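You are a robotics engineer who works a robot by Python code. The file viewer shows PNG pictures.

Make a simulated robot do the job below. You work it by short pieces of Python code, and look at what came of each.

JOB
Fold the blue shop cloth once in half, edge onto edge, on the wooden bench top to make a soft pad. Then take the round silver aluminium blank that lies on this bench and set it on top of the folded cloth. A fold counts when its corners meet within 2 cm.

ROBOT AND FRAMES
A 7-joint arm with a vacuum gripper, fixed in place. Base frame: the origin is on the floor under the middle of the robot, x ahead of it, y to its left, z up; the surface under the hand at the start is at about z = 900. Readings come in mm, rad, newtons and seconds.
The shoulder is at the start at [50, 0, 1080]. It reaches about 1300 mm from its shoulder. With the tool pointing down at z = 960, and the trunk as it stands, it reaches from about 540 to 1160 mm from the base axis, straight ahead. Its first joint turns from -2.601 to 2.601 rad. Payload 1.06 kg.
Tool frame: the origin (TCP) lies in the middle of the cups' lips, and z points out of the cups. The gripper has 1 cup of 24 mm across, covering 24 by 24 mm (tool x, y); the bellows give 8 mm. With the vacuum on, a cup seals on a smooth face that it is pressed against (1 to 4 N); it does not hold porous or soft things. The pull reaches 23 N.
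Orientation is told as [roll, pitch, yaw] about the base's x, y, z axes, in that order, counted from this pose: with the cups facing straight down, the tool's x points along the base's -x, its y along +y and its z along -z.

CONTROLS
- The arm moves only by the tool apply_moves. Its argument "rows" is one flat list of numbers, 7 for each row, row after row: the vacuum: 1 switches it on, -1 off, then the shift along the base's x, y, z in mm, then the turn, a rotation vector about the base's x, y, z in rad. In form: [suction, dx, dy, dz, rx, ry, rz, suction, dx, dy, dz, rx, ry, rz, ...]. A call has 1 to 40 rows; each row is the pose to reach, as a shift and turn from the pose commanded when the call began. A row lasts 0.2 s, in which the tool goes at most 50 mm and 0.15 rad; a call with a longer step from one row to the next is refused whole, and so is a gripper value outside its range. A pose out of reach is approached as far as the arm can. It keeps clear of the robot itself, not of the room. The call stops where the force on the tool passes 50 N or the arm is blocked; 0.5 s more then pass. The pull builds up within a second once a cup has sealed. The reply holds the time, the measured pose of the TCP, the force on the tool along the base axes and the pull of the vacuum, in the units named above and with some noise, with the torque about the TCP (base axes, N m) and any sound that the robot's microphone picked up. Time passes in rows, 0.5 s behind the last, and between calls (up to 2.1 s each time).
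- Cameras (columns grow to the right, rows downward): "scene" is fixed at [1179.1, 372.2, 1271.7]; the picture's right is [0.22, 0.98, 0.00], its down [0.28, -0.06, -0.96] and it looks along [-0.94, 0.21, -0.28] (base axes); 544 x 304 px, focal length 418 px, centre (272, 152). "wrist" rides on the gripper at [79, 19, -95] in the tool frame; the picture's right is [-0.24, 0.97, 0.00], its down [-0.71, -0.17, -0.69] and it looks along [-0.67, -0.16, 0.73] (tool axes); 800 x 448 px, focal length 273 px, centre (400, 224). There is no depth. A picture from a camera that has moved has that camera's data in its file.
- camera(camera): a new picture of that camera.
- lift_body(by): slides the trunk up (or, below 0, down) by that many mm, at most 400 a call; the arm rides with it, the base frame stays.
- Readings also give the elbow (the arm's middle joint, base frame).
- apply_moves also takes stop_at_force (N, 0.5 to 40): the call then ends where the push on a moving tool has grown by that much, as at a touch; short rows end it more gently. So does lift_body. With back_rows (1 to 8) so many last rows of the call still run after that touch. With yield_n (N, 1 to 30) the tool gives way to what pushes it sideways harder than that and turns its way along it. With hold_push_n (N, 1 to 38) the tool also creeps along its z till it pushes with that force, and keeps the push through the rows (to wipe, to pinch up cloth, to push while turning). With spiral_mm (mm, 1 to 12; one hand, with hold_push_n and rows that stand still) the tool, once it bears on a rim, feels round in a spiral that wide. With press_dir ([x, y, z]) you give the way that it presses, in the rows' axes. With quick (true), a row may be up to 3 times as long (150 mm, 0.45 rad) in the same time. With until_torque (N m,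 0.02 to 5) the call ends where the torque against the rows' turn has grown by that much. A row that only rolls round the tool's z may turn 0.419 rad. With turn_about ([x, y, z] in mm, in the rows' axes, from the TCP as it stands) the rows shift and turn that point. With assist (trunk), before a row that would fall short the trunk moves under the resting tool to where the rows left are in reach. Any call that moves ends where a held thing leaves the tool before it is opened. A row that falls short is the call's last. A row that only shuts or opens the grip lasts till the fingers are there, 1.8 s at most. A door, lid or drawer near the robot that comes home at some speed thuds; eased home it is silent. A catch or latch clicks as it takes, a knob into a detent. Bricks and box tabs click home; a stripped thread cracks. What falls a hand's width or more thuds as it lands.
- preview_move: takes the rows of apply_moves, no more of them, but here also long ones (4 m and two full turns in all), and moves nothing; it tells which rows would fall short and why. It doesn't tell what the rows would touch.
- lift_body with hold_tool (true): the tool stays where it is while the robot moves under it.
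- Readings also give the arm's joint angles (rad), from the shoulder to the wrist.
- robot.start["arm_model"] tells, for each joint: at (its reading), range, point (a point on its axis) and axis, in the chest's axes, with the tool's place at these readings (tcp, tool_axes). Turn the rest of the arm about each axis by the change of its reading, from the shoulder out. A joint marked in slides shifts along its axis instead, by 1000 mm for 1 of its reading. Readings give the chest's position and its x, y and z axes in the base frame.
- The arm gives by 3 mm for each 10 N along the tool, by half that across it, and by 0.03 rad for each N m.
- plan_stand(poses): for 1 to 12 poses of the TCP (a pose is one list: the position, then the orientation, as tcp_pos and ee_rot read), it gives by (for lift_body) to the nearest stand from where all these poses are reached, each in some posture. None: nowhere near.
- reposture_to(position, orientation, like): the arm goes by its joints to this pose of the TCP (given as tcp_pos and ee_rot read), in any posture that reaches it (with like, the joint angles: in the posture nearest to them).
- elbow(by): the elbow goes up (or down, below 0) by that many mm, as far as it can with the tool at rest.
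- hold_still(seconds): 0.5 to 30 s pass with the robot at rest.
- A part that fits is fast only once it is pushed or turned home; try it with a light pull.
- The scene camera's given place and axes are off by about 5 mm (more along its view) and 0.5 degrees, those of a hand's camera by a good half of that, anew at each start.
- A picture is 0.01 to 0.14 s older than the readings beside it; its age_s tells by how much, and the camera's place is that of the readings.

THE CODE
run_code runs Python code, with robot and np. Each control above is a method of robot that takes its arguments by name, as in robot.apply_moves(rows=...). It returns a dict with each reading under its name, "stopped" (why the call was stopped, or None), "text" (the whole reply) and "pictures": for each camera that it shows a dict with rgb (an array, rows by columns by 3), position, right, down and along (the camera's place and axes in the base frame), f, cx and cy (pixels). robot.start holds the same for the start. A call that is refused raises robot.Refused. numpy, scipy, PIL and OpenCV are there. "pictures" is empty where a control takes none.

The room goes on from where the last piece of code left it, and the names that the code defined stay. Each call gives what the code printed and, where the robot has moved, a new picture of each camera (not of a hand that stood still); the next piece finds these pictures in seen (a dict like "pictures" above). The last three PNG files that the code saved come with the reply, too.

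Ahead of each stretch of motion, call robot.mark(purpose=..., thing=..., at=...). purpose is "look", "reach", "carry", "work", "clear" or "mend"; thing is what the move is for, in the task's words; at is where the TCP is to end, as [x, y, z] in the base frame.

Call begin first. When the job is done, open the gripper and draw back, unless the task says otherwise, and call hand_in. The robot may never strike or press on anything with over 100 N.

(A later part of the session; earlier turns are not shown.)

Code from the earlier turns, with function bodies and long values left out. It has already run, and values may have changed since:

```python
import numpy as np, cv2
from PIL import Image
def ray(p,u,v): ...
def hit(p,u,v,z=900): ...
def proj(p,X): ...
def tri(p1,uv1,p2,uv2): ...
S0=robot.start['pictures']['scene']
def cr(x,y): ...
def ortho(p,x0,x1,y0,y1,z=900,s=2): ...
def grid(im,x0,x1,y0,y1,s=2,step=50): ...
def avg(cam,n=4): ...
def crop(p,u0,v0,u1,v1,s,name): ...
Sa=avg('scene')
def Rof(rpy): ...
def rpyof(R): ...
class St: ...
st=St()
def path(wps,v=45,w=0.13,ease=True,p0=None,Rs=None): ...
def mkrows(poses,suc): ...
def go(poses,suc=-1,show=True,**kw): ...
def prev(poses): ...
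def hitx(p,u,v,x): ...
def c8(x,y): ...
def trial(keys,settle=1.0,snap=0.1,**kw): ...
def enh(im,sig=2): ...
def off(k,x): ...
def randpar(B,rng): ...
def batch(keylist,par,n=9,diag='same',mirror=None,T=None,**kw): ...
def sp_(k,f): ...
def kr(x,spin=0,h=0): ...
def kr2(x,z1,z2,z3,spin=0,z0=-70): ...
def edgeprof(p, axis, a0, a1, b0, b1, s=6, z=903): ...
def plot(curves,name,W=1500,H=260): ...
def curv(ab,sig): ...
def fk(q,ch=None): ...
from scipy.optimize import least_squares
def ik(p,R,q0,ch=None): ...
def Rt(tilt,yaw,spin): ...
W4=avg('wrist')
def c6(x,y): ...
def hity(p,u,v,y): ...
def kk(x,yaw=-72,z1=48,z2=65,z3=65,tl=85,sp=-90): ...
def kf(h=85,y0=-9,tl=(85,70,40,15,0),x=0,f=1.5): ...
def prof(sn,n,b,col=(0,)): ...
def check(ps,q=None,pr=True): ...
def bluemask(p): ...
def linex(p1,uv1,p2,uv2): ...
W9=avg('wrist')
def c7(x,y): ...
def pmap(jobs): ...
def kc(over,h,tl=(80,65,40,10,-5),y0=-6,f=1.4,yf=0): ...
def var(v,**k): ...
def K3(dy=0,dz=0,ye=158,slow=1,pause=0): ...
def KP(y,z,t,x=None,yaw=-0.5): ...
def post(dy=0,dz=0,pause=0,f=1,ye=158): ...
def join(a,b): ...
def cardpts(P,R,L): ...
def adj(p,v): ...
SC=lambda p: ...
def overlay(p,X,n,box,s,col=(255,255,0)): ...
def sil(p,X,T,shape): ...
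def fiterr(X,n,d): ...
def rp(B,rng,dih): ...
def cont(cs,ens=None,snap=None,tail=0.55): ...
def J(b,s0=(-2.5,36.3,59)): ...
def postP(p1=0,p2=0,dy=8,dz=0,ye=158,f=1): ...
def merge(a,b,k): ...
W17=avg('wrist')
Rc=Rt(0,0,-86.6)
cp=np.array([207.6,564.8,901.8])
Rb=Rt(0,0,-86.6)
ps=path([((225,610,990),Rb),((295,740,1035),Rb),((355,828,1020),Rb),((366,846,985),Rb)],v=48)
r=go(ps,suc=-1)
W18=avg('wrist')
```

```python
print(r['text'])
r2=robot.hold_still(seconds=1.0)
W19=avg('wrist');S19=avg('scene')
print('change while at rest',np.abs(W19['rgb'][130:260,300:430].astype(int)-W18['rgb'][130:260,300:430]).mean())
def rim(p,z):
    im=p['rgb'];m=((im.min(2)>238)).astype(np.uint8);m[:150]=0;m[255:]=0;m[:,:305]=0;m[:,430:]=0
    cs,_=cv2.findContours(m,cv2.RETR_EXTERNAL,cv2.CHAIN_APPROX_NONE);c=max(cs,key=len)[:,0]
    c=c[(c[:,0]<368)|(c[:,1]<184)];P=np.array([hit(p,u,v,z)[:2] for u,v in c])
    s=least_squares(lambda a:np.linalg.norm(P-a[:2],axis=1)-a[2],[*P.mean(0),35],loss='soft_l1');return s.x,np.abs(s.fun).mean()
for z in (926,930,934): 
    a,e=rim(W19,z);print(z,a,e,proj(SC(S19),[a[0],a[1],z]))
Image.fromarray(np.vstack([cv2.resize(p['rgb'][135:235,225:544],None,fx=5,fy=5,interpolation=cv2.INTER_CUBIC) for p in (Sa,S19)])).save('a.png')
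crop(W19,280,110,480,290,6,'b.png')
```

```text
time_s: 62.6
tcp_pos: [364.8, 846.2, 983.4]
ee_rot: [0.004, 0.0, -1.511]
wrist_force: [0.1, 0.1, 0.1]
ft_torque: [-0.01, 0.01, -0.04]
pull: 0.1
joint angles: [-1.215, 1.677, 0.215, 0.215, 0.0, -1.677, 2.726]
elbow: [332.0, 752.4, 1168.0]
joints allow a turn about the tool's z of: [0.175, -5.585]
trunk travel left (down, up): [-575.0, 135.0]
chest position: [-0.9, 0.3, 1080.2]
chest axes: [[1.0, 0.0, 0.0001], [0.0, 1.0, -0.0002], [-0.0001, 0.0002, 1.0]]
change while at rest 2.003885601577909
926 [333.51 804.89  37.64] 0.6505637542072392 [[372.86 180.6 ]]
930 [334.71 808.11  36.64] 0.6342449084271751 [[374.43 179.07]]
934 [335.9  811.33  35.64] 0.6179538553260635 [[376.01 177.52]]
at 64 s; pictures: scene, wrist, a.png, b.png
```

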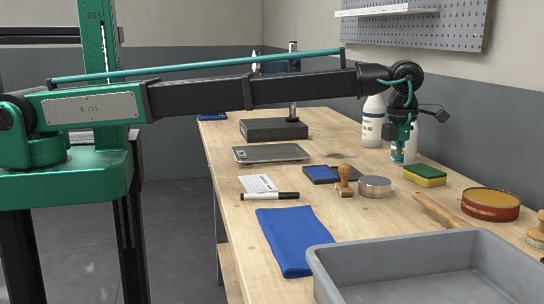

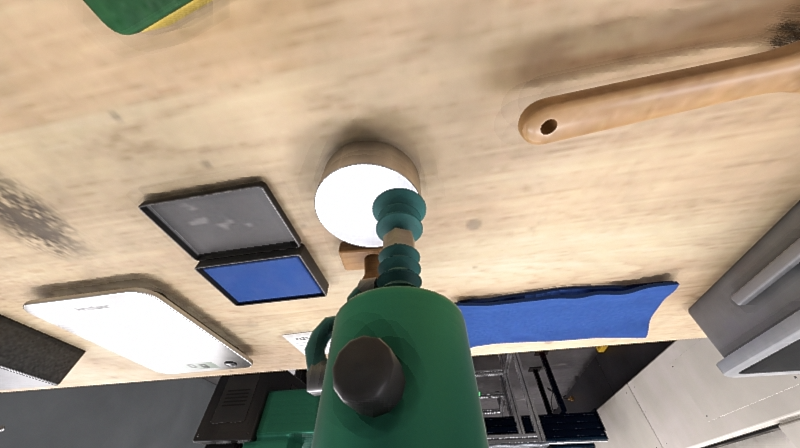

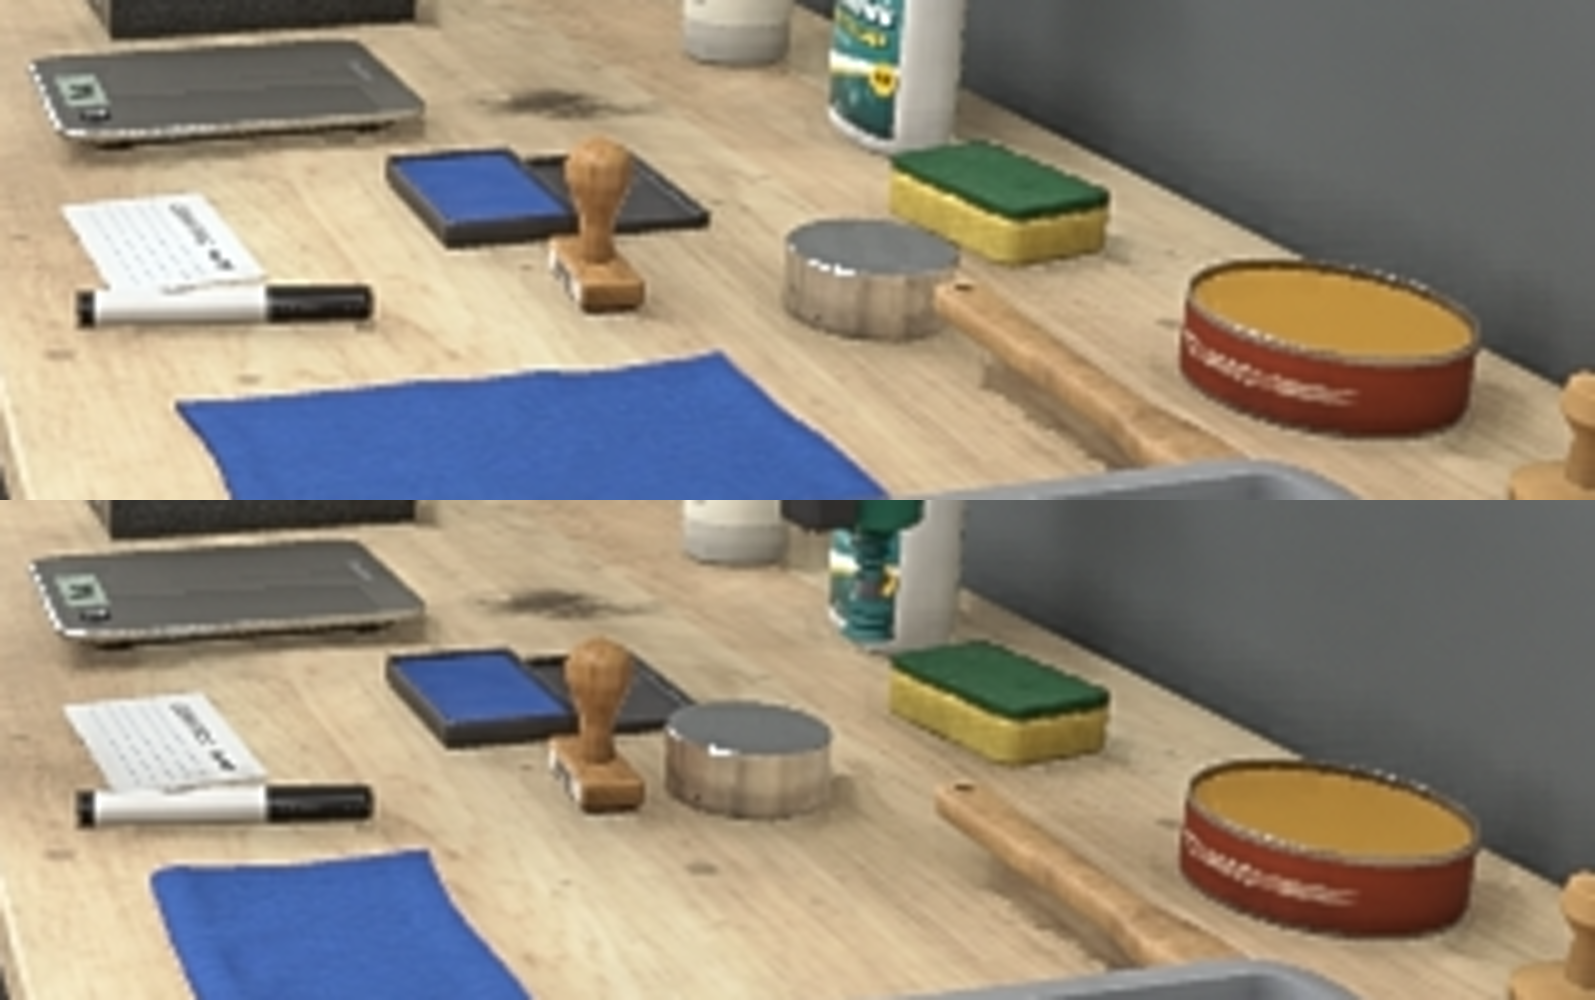

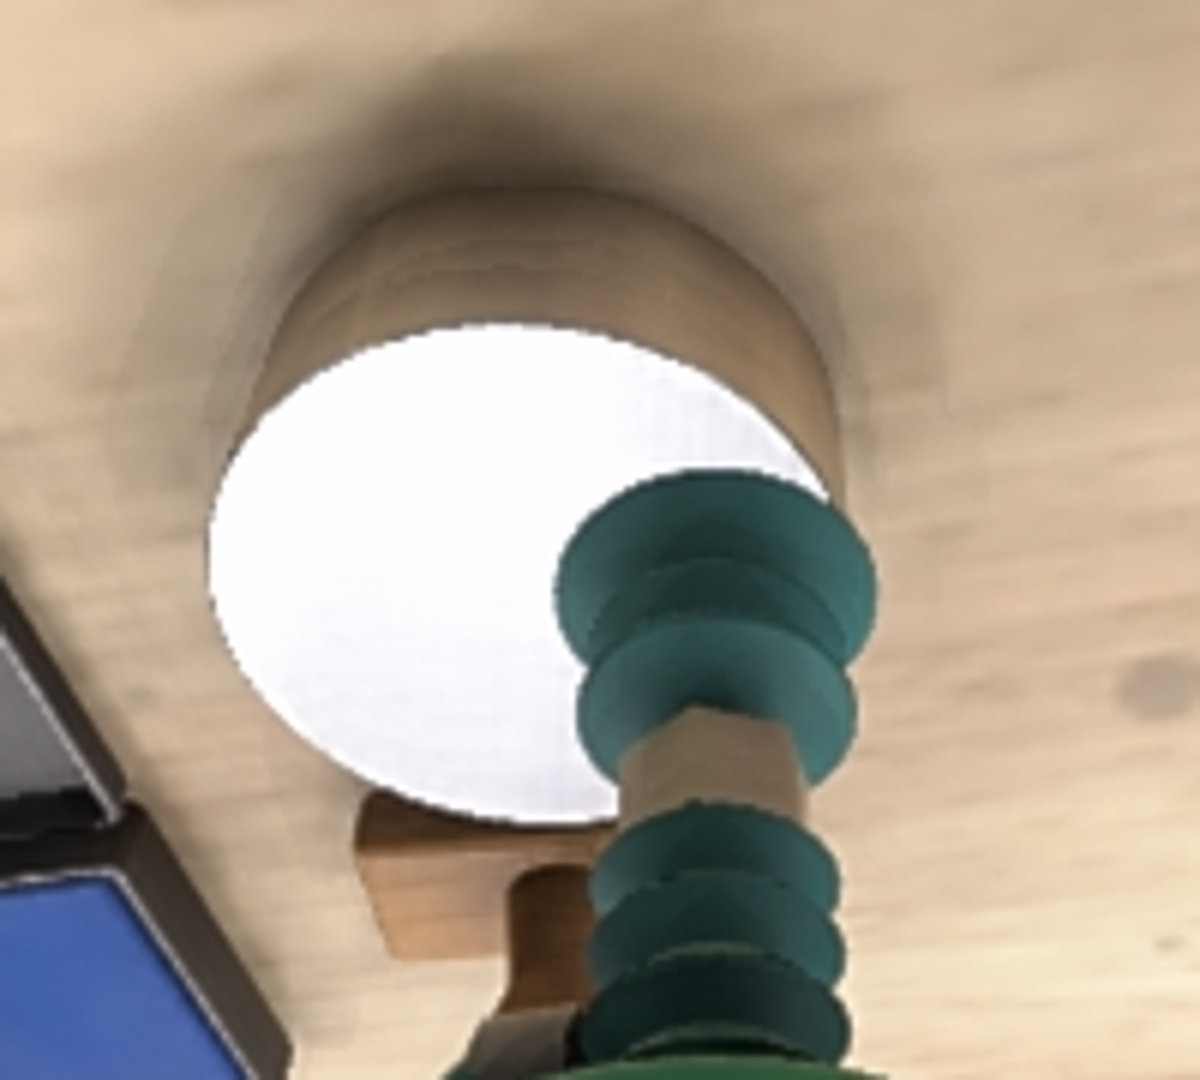

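```python
g=np.array([334.9,808.2,930.])
robot.mark(purpose='reach',thing='round silver aluminium blank',at=list(g))
r=go(path([((340,814,958),Rb),((g[0],g[1],939),Rb)],v=35),suc=-1,show=False)
r=go([(np.array([g[0],g[1],939-3*i]),Rb) for i in range(1,6)],suc=1,stop_at_force=2.0)
if r['pull']<20: r=robot.hold_still(seconds=0.5);print(r['pull'])
```

```text
time_s: 65.9
tcp_pos: [335.1, 808.2, 932.4]
ee_rot: [0.004, 0.0, -1.511]
wrist_force: [0.6, 0.2, 0.0]
ft_torque: [-0.01, -0.01, 0.0]
pull: 23.1
joint angles: [-1.232, 1.625, 0.188, 0.188, 0.0, -1.623, 2.744]
elbow: [302.9, 715.7, 1122.5]
joints allow a turn about the tool's z of: [0.175, -5.76]
trunk travel left (down, up): [-575.0, 135.0]
chest position: [-0.8, 0.4, 1080.2]
chest axes: [[1.0, 0.0, 0.0], [0.0, 1.0, -0.0003], [0.0, 0.0003, 1.0]]
stopped in row 3: the force on the tool changed by as much as was asked; the commanded pose now lies on the row's line, as far along as the tool got
at 66 s; pictures: scene, wrist
```

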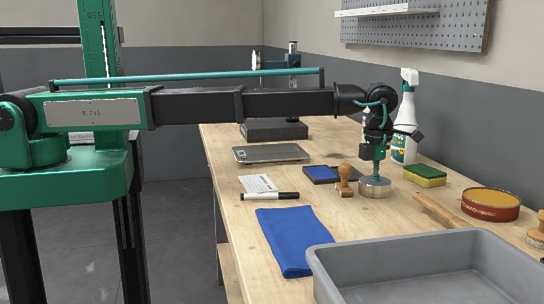

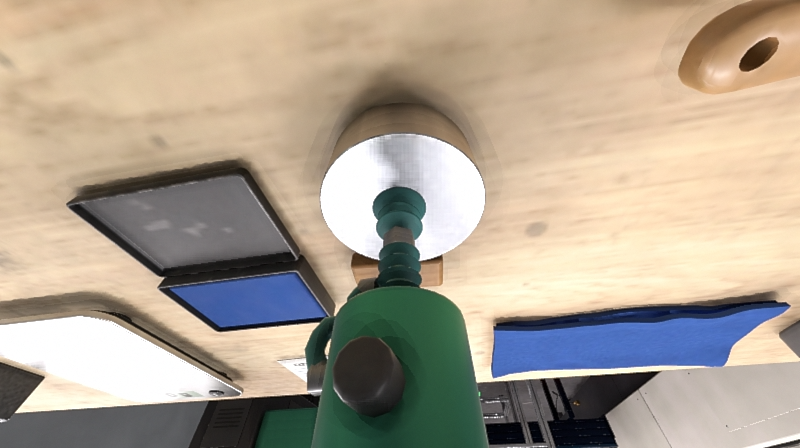

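```python
W20=seen['wrist']
st.p=np.array([335.0,808.2,932.3])
T=np.array([510.,572.,958.])
ps=[(st.p+[0,0,9],Rb)]+path([((345,810,965),Rb),((425,785,992),Rb),((495,650,990),Rb),((508,582,972),Rb),(T,Rb)],v=42,p0=st.p+[0,0,9])
prev(ps)
robot.mark(purpose='carry',thing='round silver aluminium blank',at=[510,572,942])
r=go(ps,suc=1)
```

```text
every row is in reach
time_s: 68.6
tcp_pos: [507.8, 571.9, 961.5]
ee_rot: [0.004, 0.002, -1.511]
wrist_force: [0.0, -1.2, -3.6]
ft_torque: [0.01, 0.02, -0.01]
pull: 23.2
joint angles: [-0.895, 1.672, 0.127, 0.127, 0.0, -1.67, 2.407]
elbow: [446.8, 495.4, 1147.8]
joints allow a turn about the tool's z of: [0.524, -5.411]
trunk travel left (down, up): [-575.0, 135.0]
chest position: [-0.7, 0.3, 1080.2]
chest axes: [[1.0, 0.0, -0.0001], [0.0, 1.0, -0.0002], [0.0001, 0.0002, 1.0]]
at 69 s; pictures: scene, wrist
```

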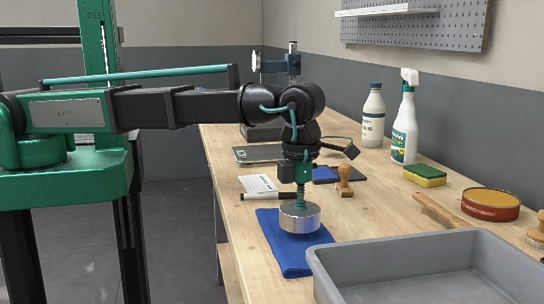

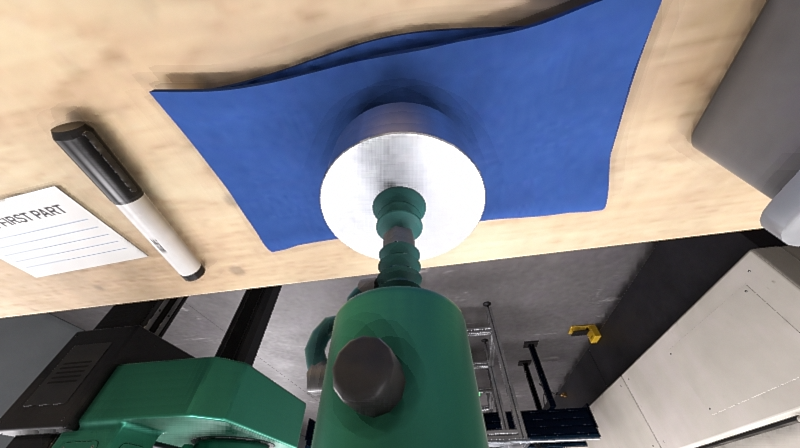

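```python
W21=seen['wrist']
robot.mark(purpose='carry',thing='round silver aluminium blank',at=[510,572,940])
r=go([(np.array([510,572,958-3.5*i]),Rb) for i in range(1,8)],suc=1,stop_at_force=4.0)
```

```text
time_s: 70.6
tcp_pos: [509.9, 571.5, 940.9]
ee_rot: [0.004, 0.002, -1.511]
wrist_force: [0.7, -0.5, -1.8]
ft_torque: [0.01, -0.03, 0.01]
pull: 22.7
joint angles: [-0.894, 1.646, 0.127, 0.127, 0.0, -1.644, 2.405]
elbow: [447.4, 494.0, 1128.4]
joints allow a turn about the tool's z of: [0.524, -5.411]
trunk travel left (down, up): [-575.0, 135.0]
chest position: [-0.8, 0.2, 1080.2]
chest axes: [[1.0, 0.0, 0.0], [0.0, 1.0, -0.0001], [0.0, 0.0001, 1.0]]
stopped in row 7: the force on the tool changed by as much as was asked; the commanded pose now lies on the row's line, as far along as the tool got
at 71 s; pictures: scene, wrist
```

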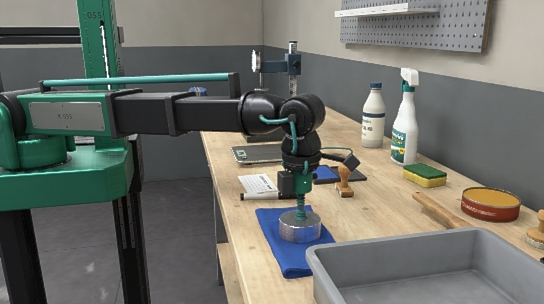

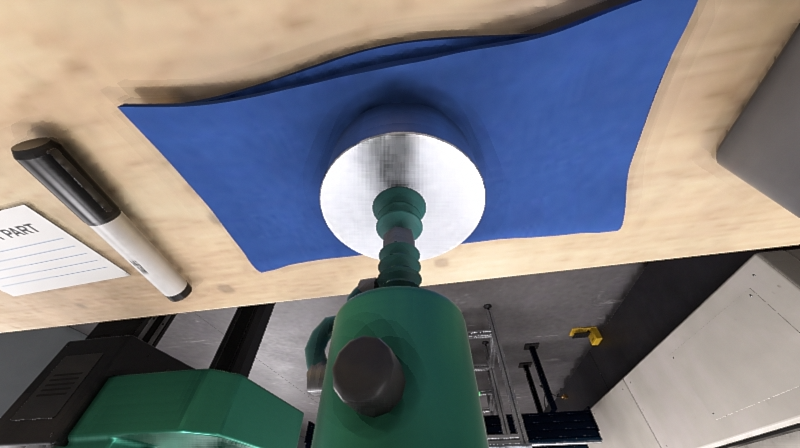

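```python
robot.mark(purpose='clear',thing='round silver aluminium blank',at=[505,615,1060])
p=np.array([510,572,939.8])
r=go([(p,Rb),(p,Rb)],suc=-1,show=False);print(r['pull'],r['wrist_force'])
if r['pull']>2: r=robot.hold_still(seconds=0.5);print(r['pull'])
r=go([(p+[0,0,10],Rb)]+path([((510,576,985),Rb),((505,615,1060),Rb)],v=45,p0=p+[0,0,10]),suc=-1)
r=robot.hold_still(seconds=2.0)
W22=avg('wrist',6);S22=avg('scene',6)
Image.fromarray(grid(ortho(W22,360,680,470,680,z=909,s=4),360,680,470,680,s=4,step=20)).save('a.png')
crop(S22,230,160,390,290,9,'b.png');crop(W22,230,40,630,220,4,'c.png')
```

```text
0.0 [-0.1, -0.3, 0.7]
time_s: 72.6
tcp_pos: [505.1, 615.2, 1058.9]
ee_rot: [0.004, 0.0, -1.511]
wrist_force: [-0.3, 0.1, -0.2]
ft_torque: [-0.03, 0.04, 0.0]
pull: 0.2
joint angles: [-0.935, 1.792, 0.152, 0.152, -0.002, -1.791, 2.447]
elbow: [445.5, 532.4, 1228.7]
joints allow a turn about the tool's z of: [0.524, -5.411]
trunk travel left (down, up): [-575.0, 135.0]
chest position: [-0.8, 0.3, 1080.2]
chest axes: [[1.0, 0.0, 0.0], [0.0, 1.0, -0.0002], [0.0, 0.0002, 1.0]]
at 75 s; pictures: scene, wrist, a.png, b.png, c.png
```

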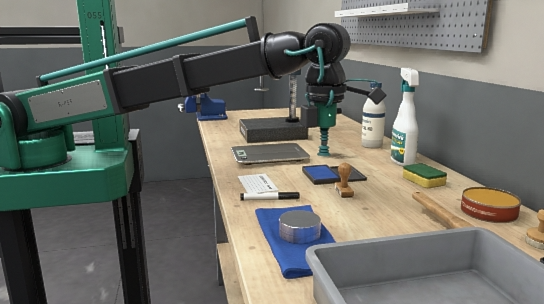

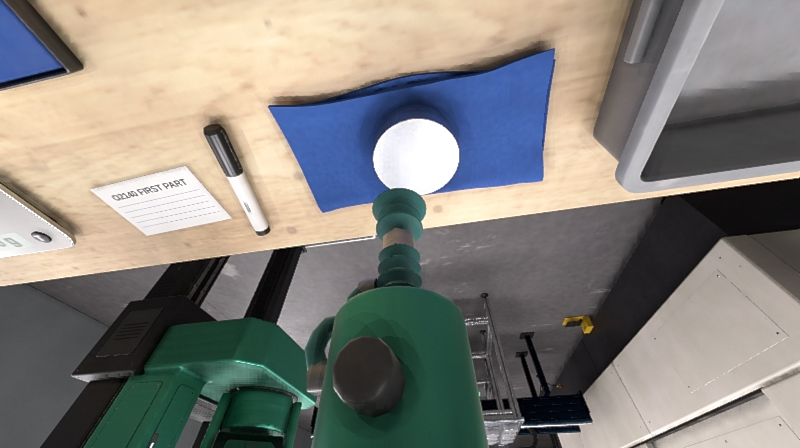

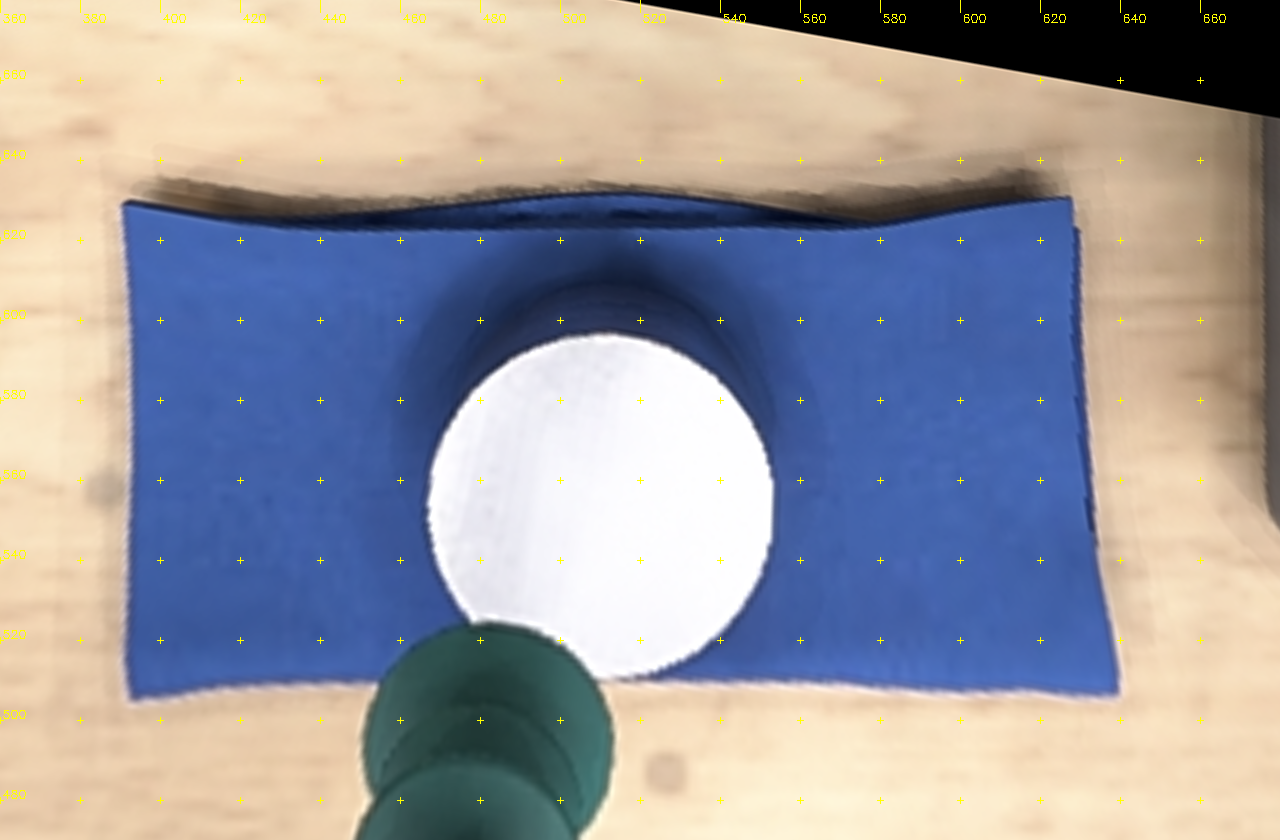

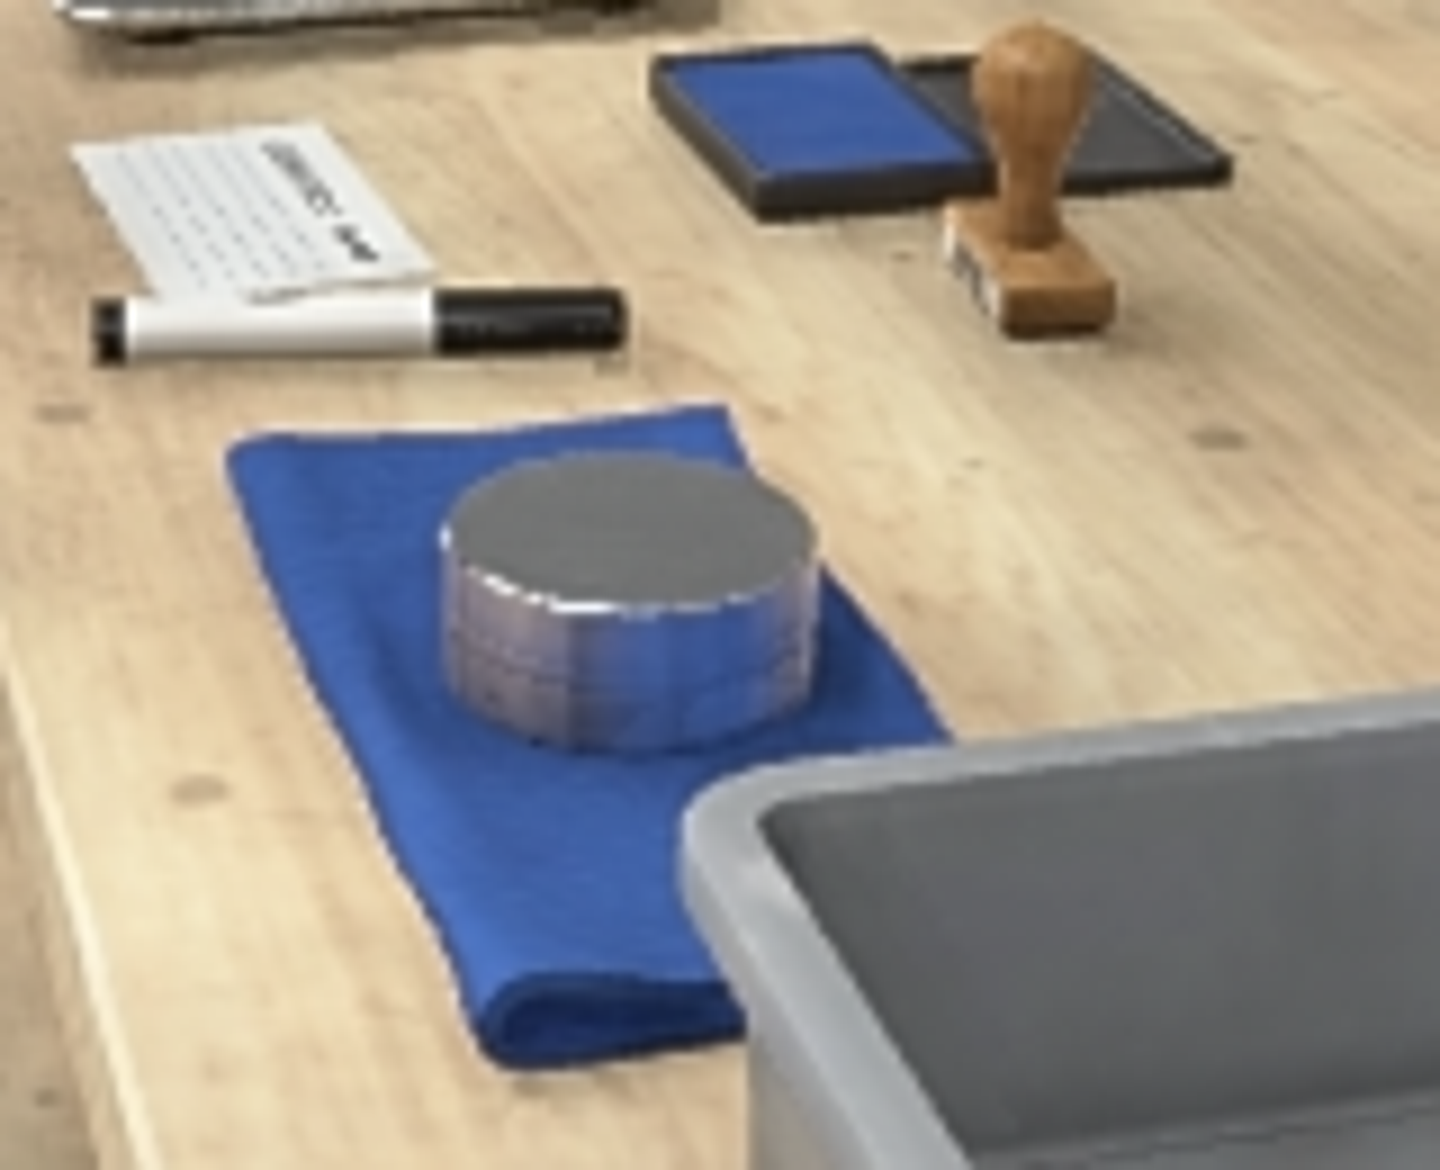

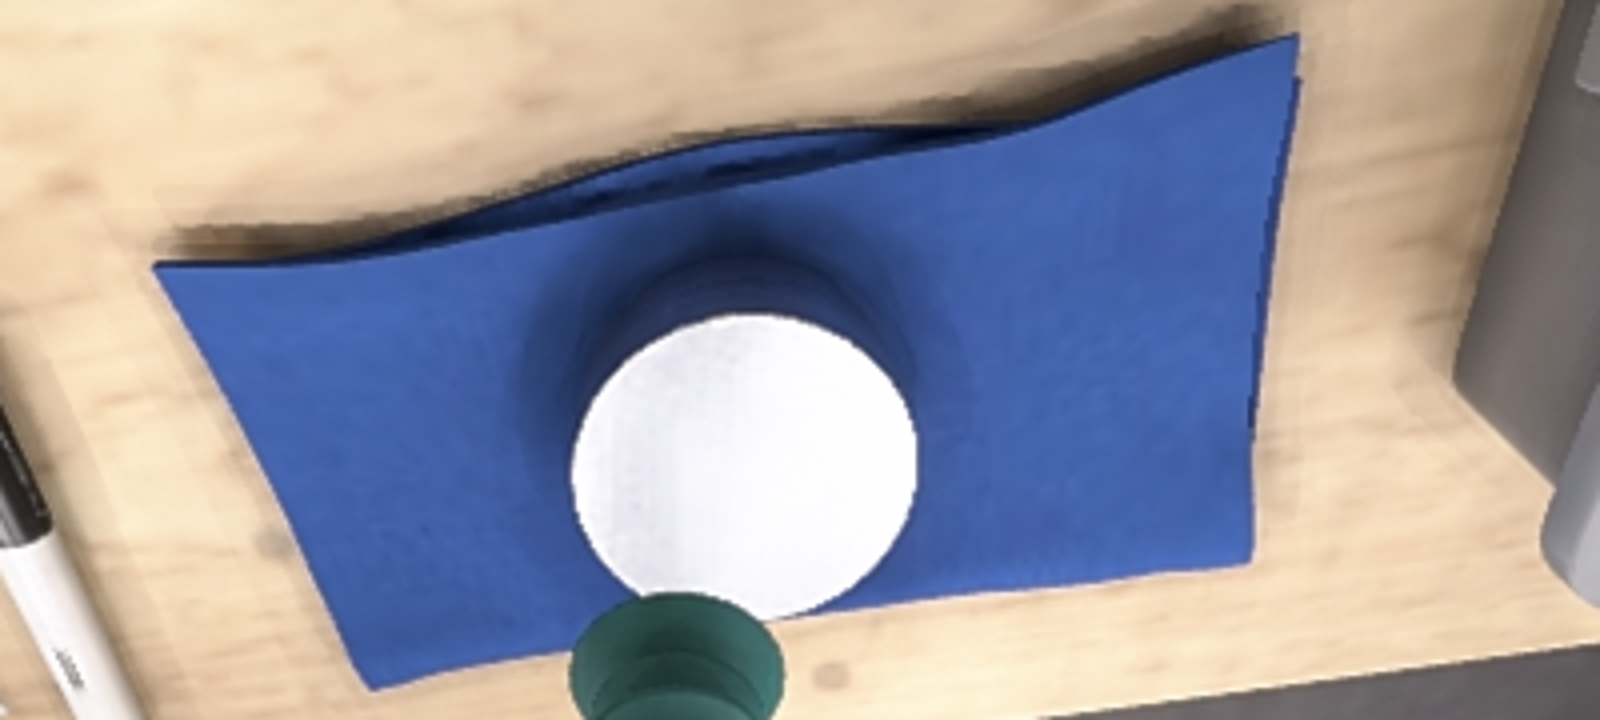

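Request:
hand_in()

```text
Handed in.
```

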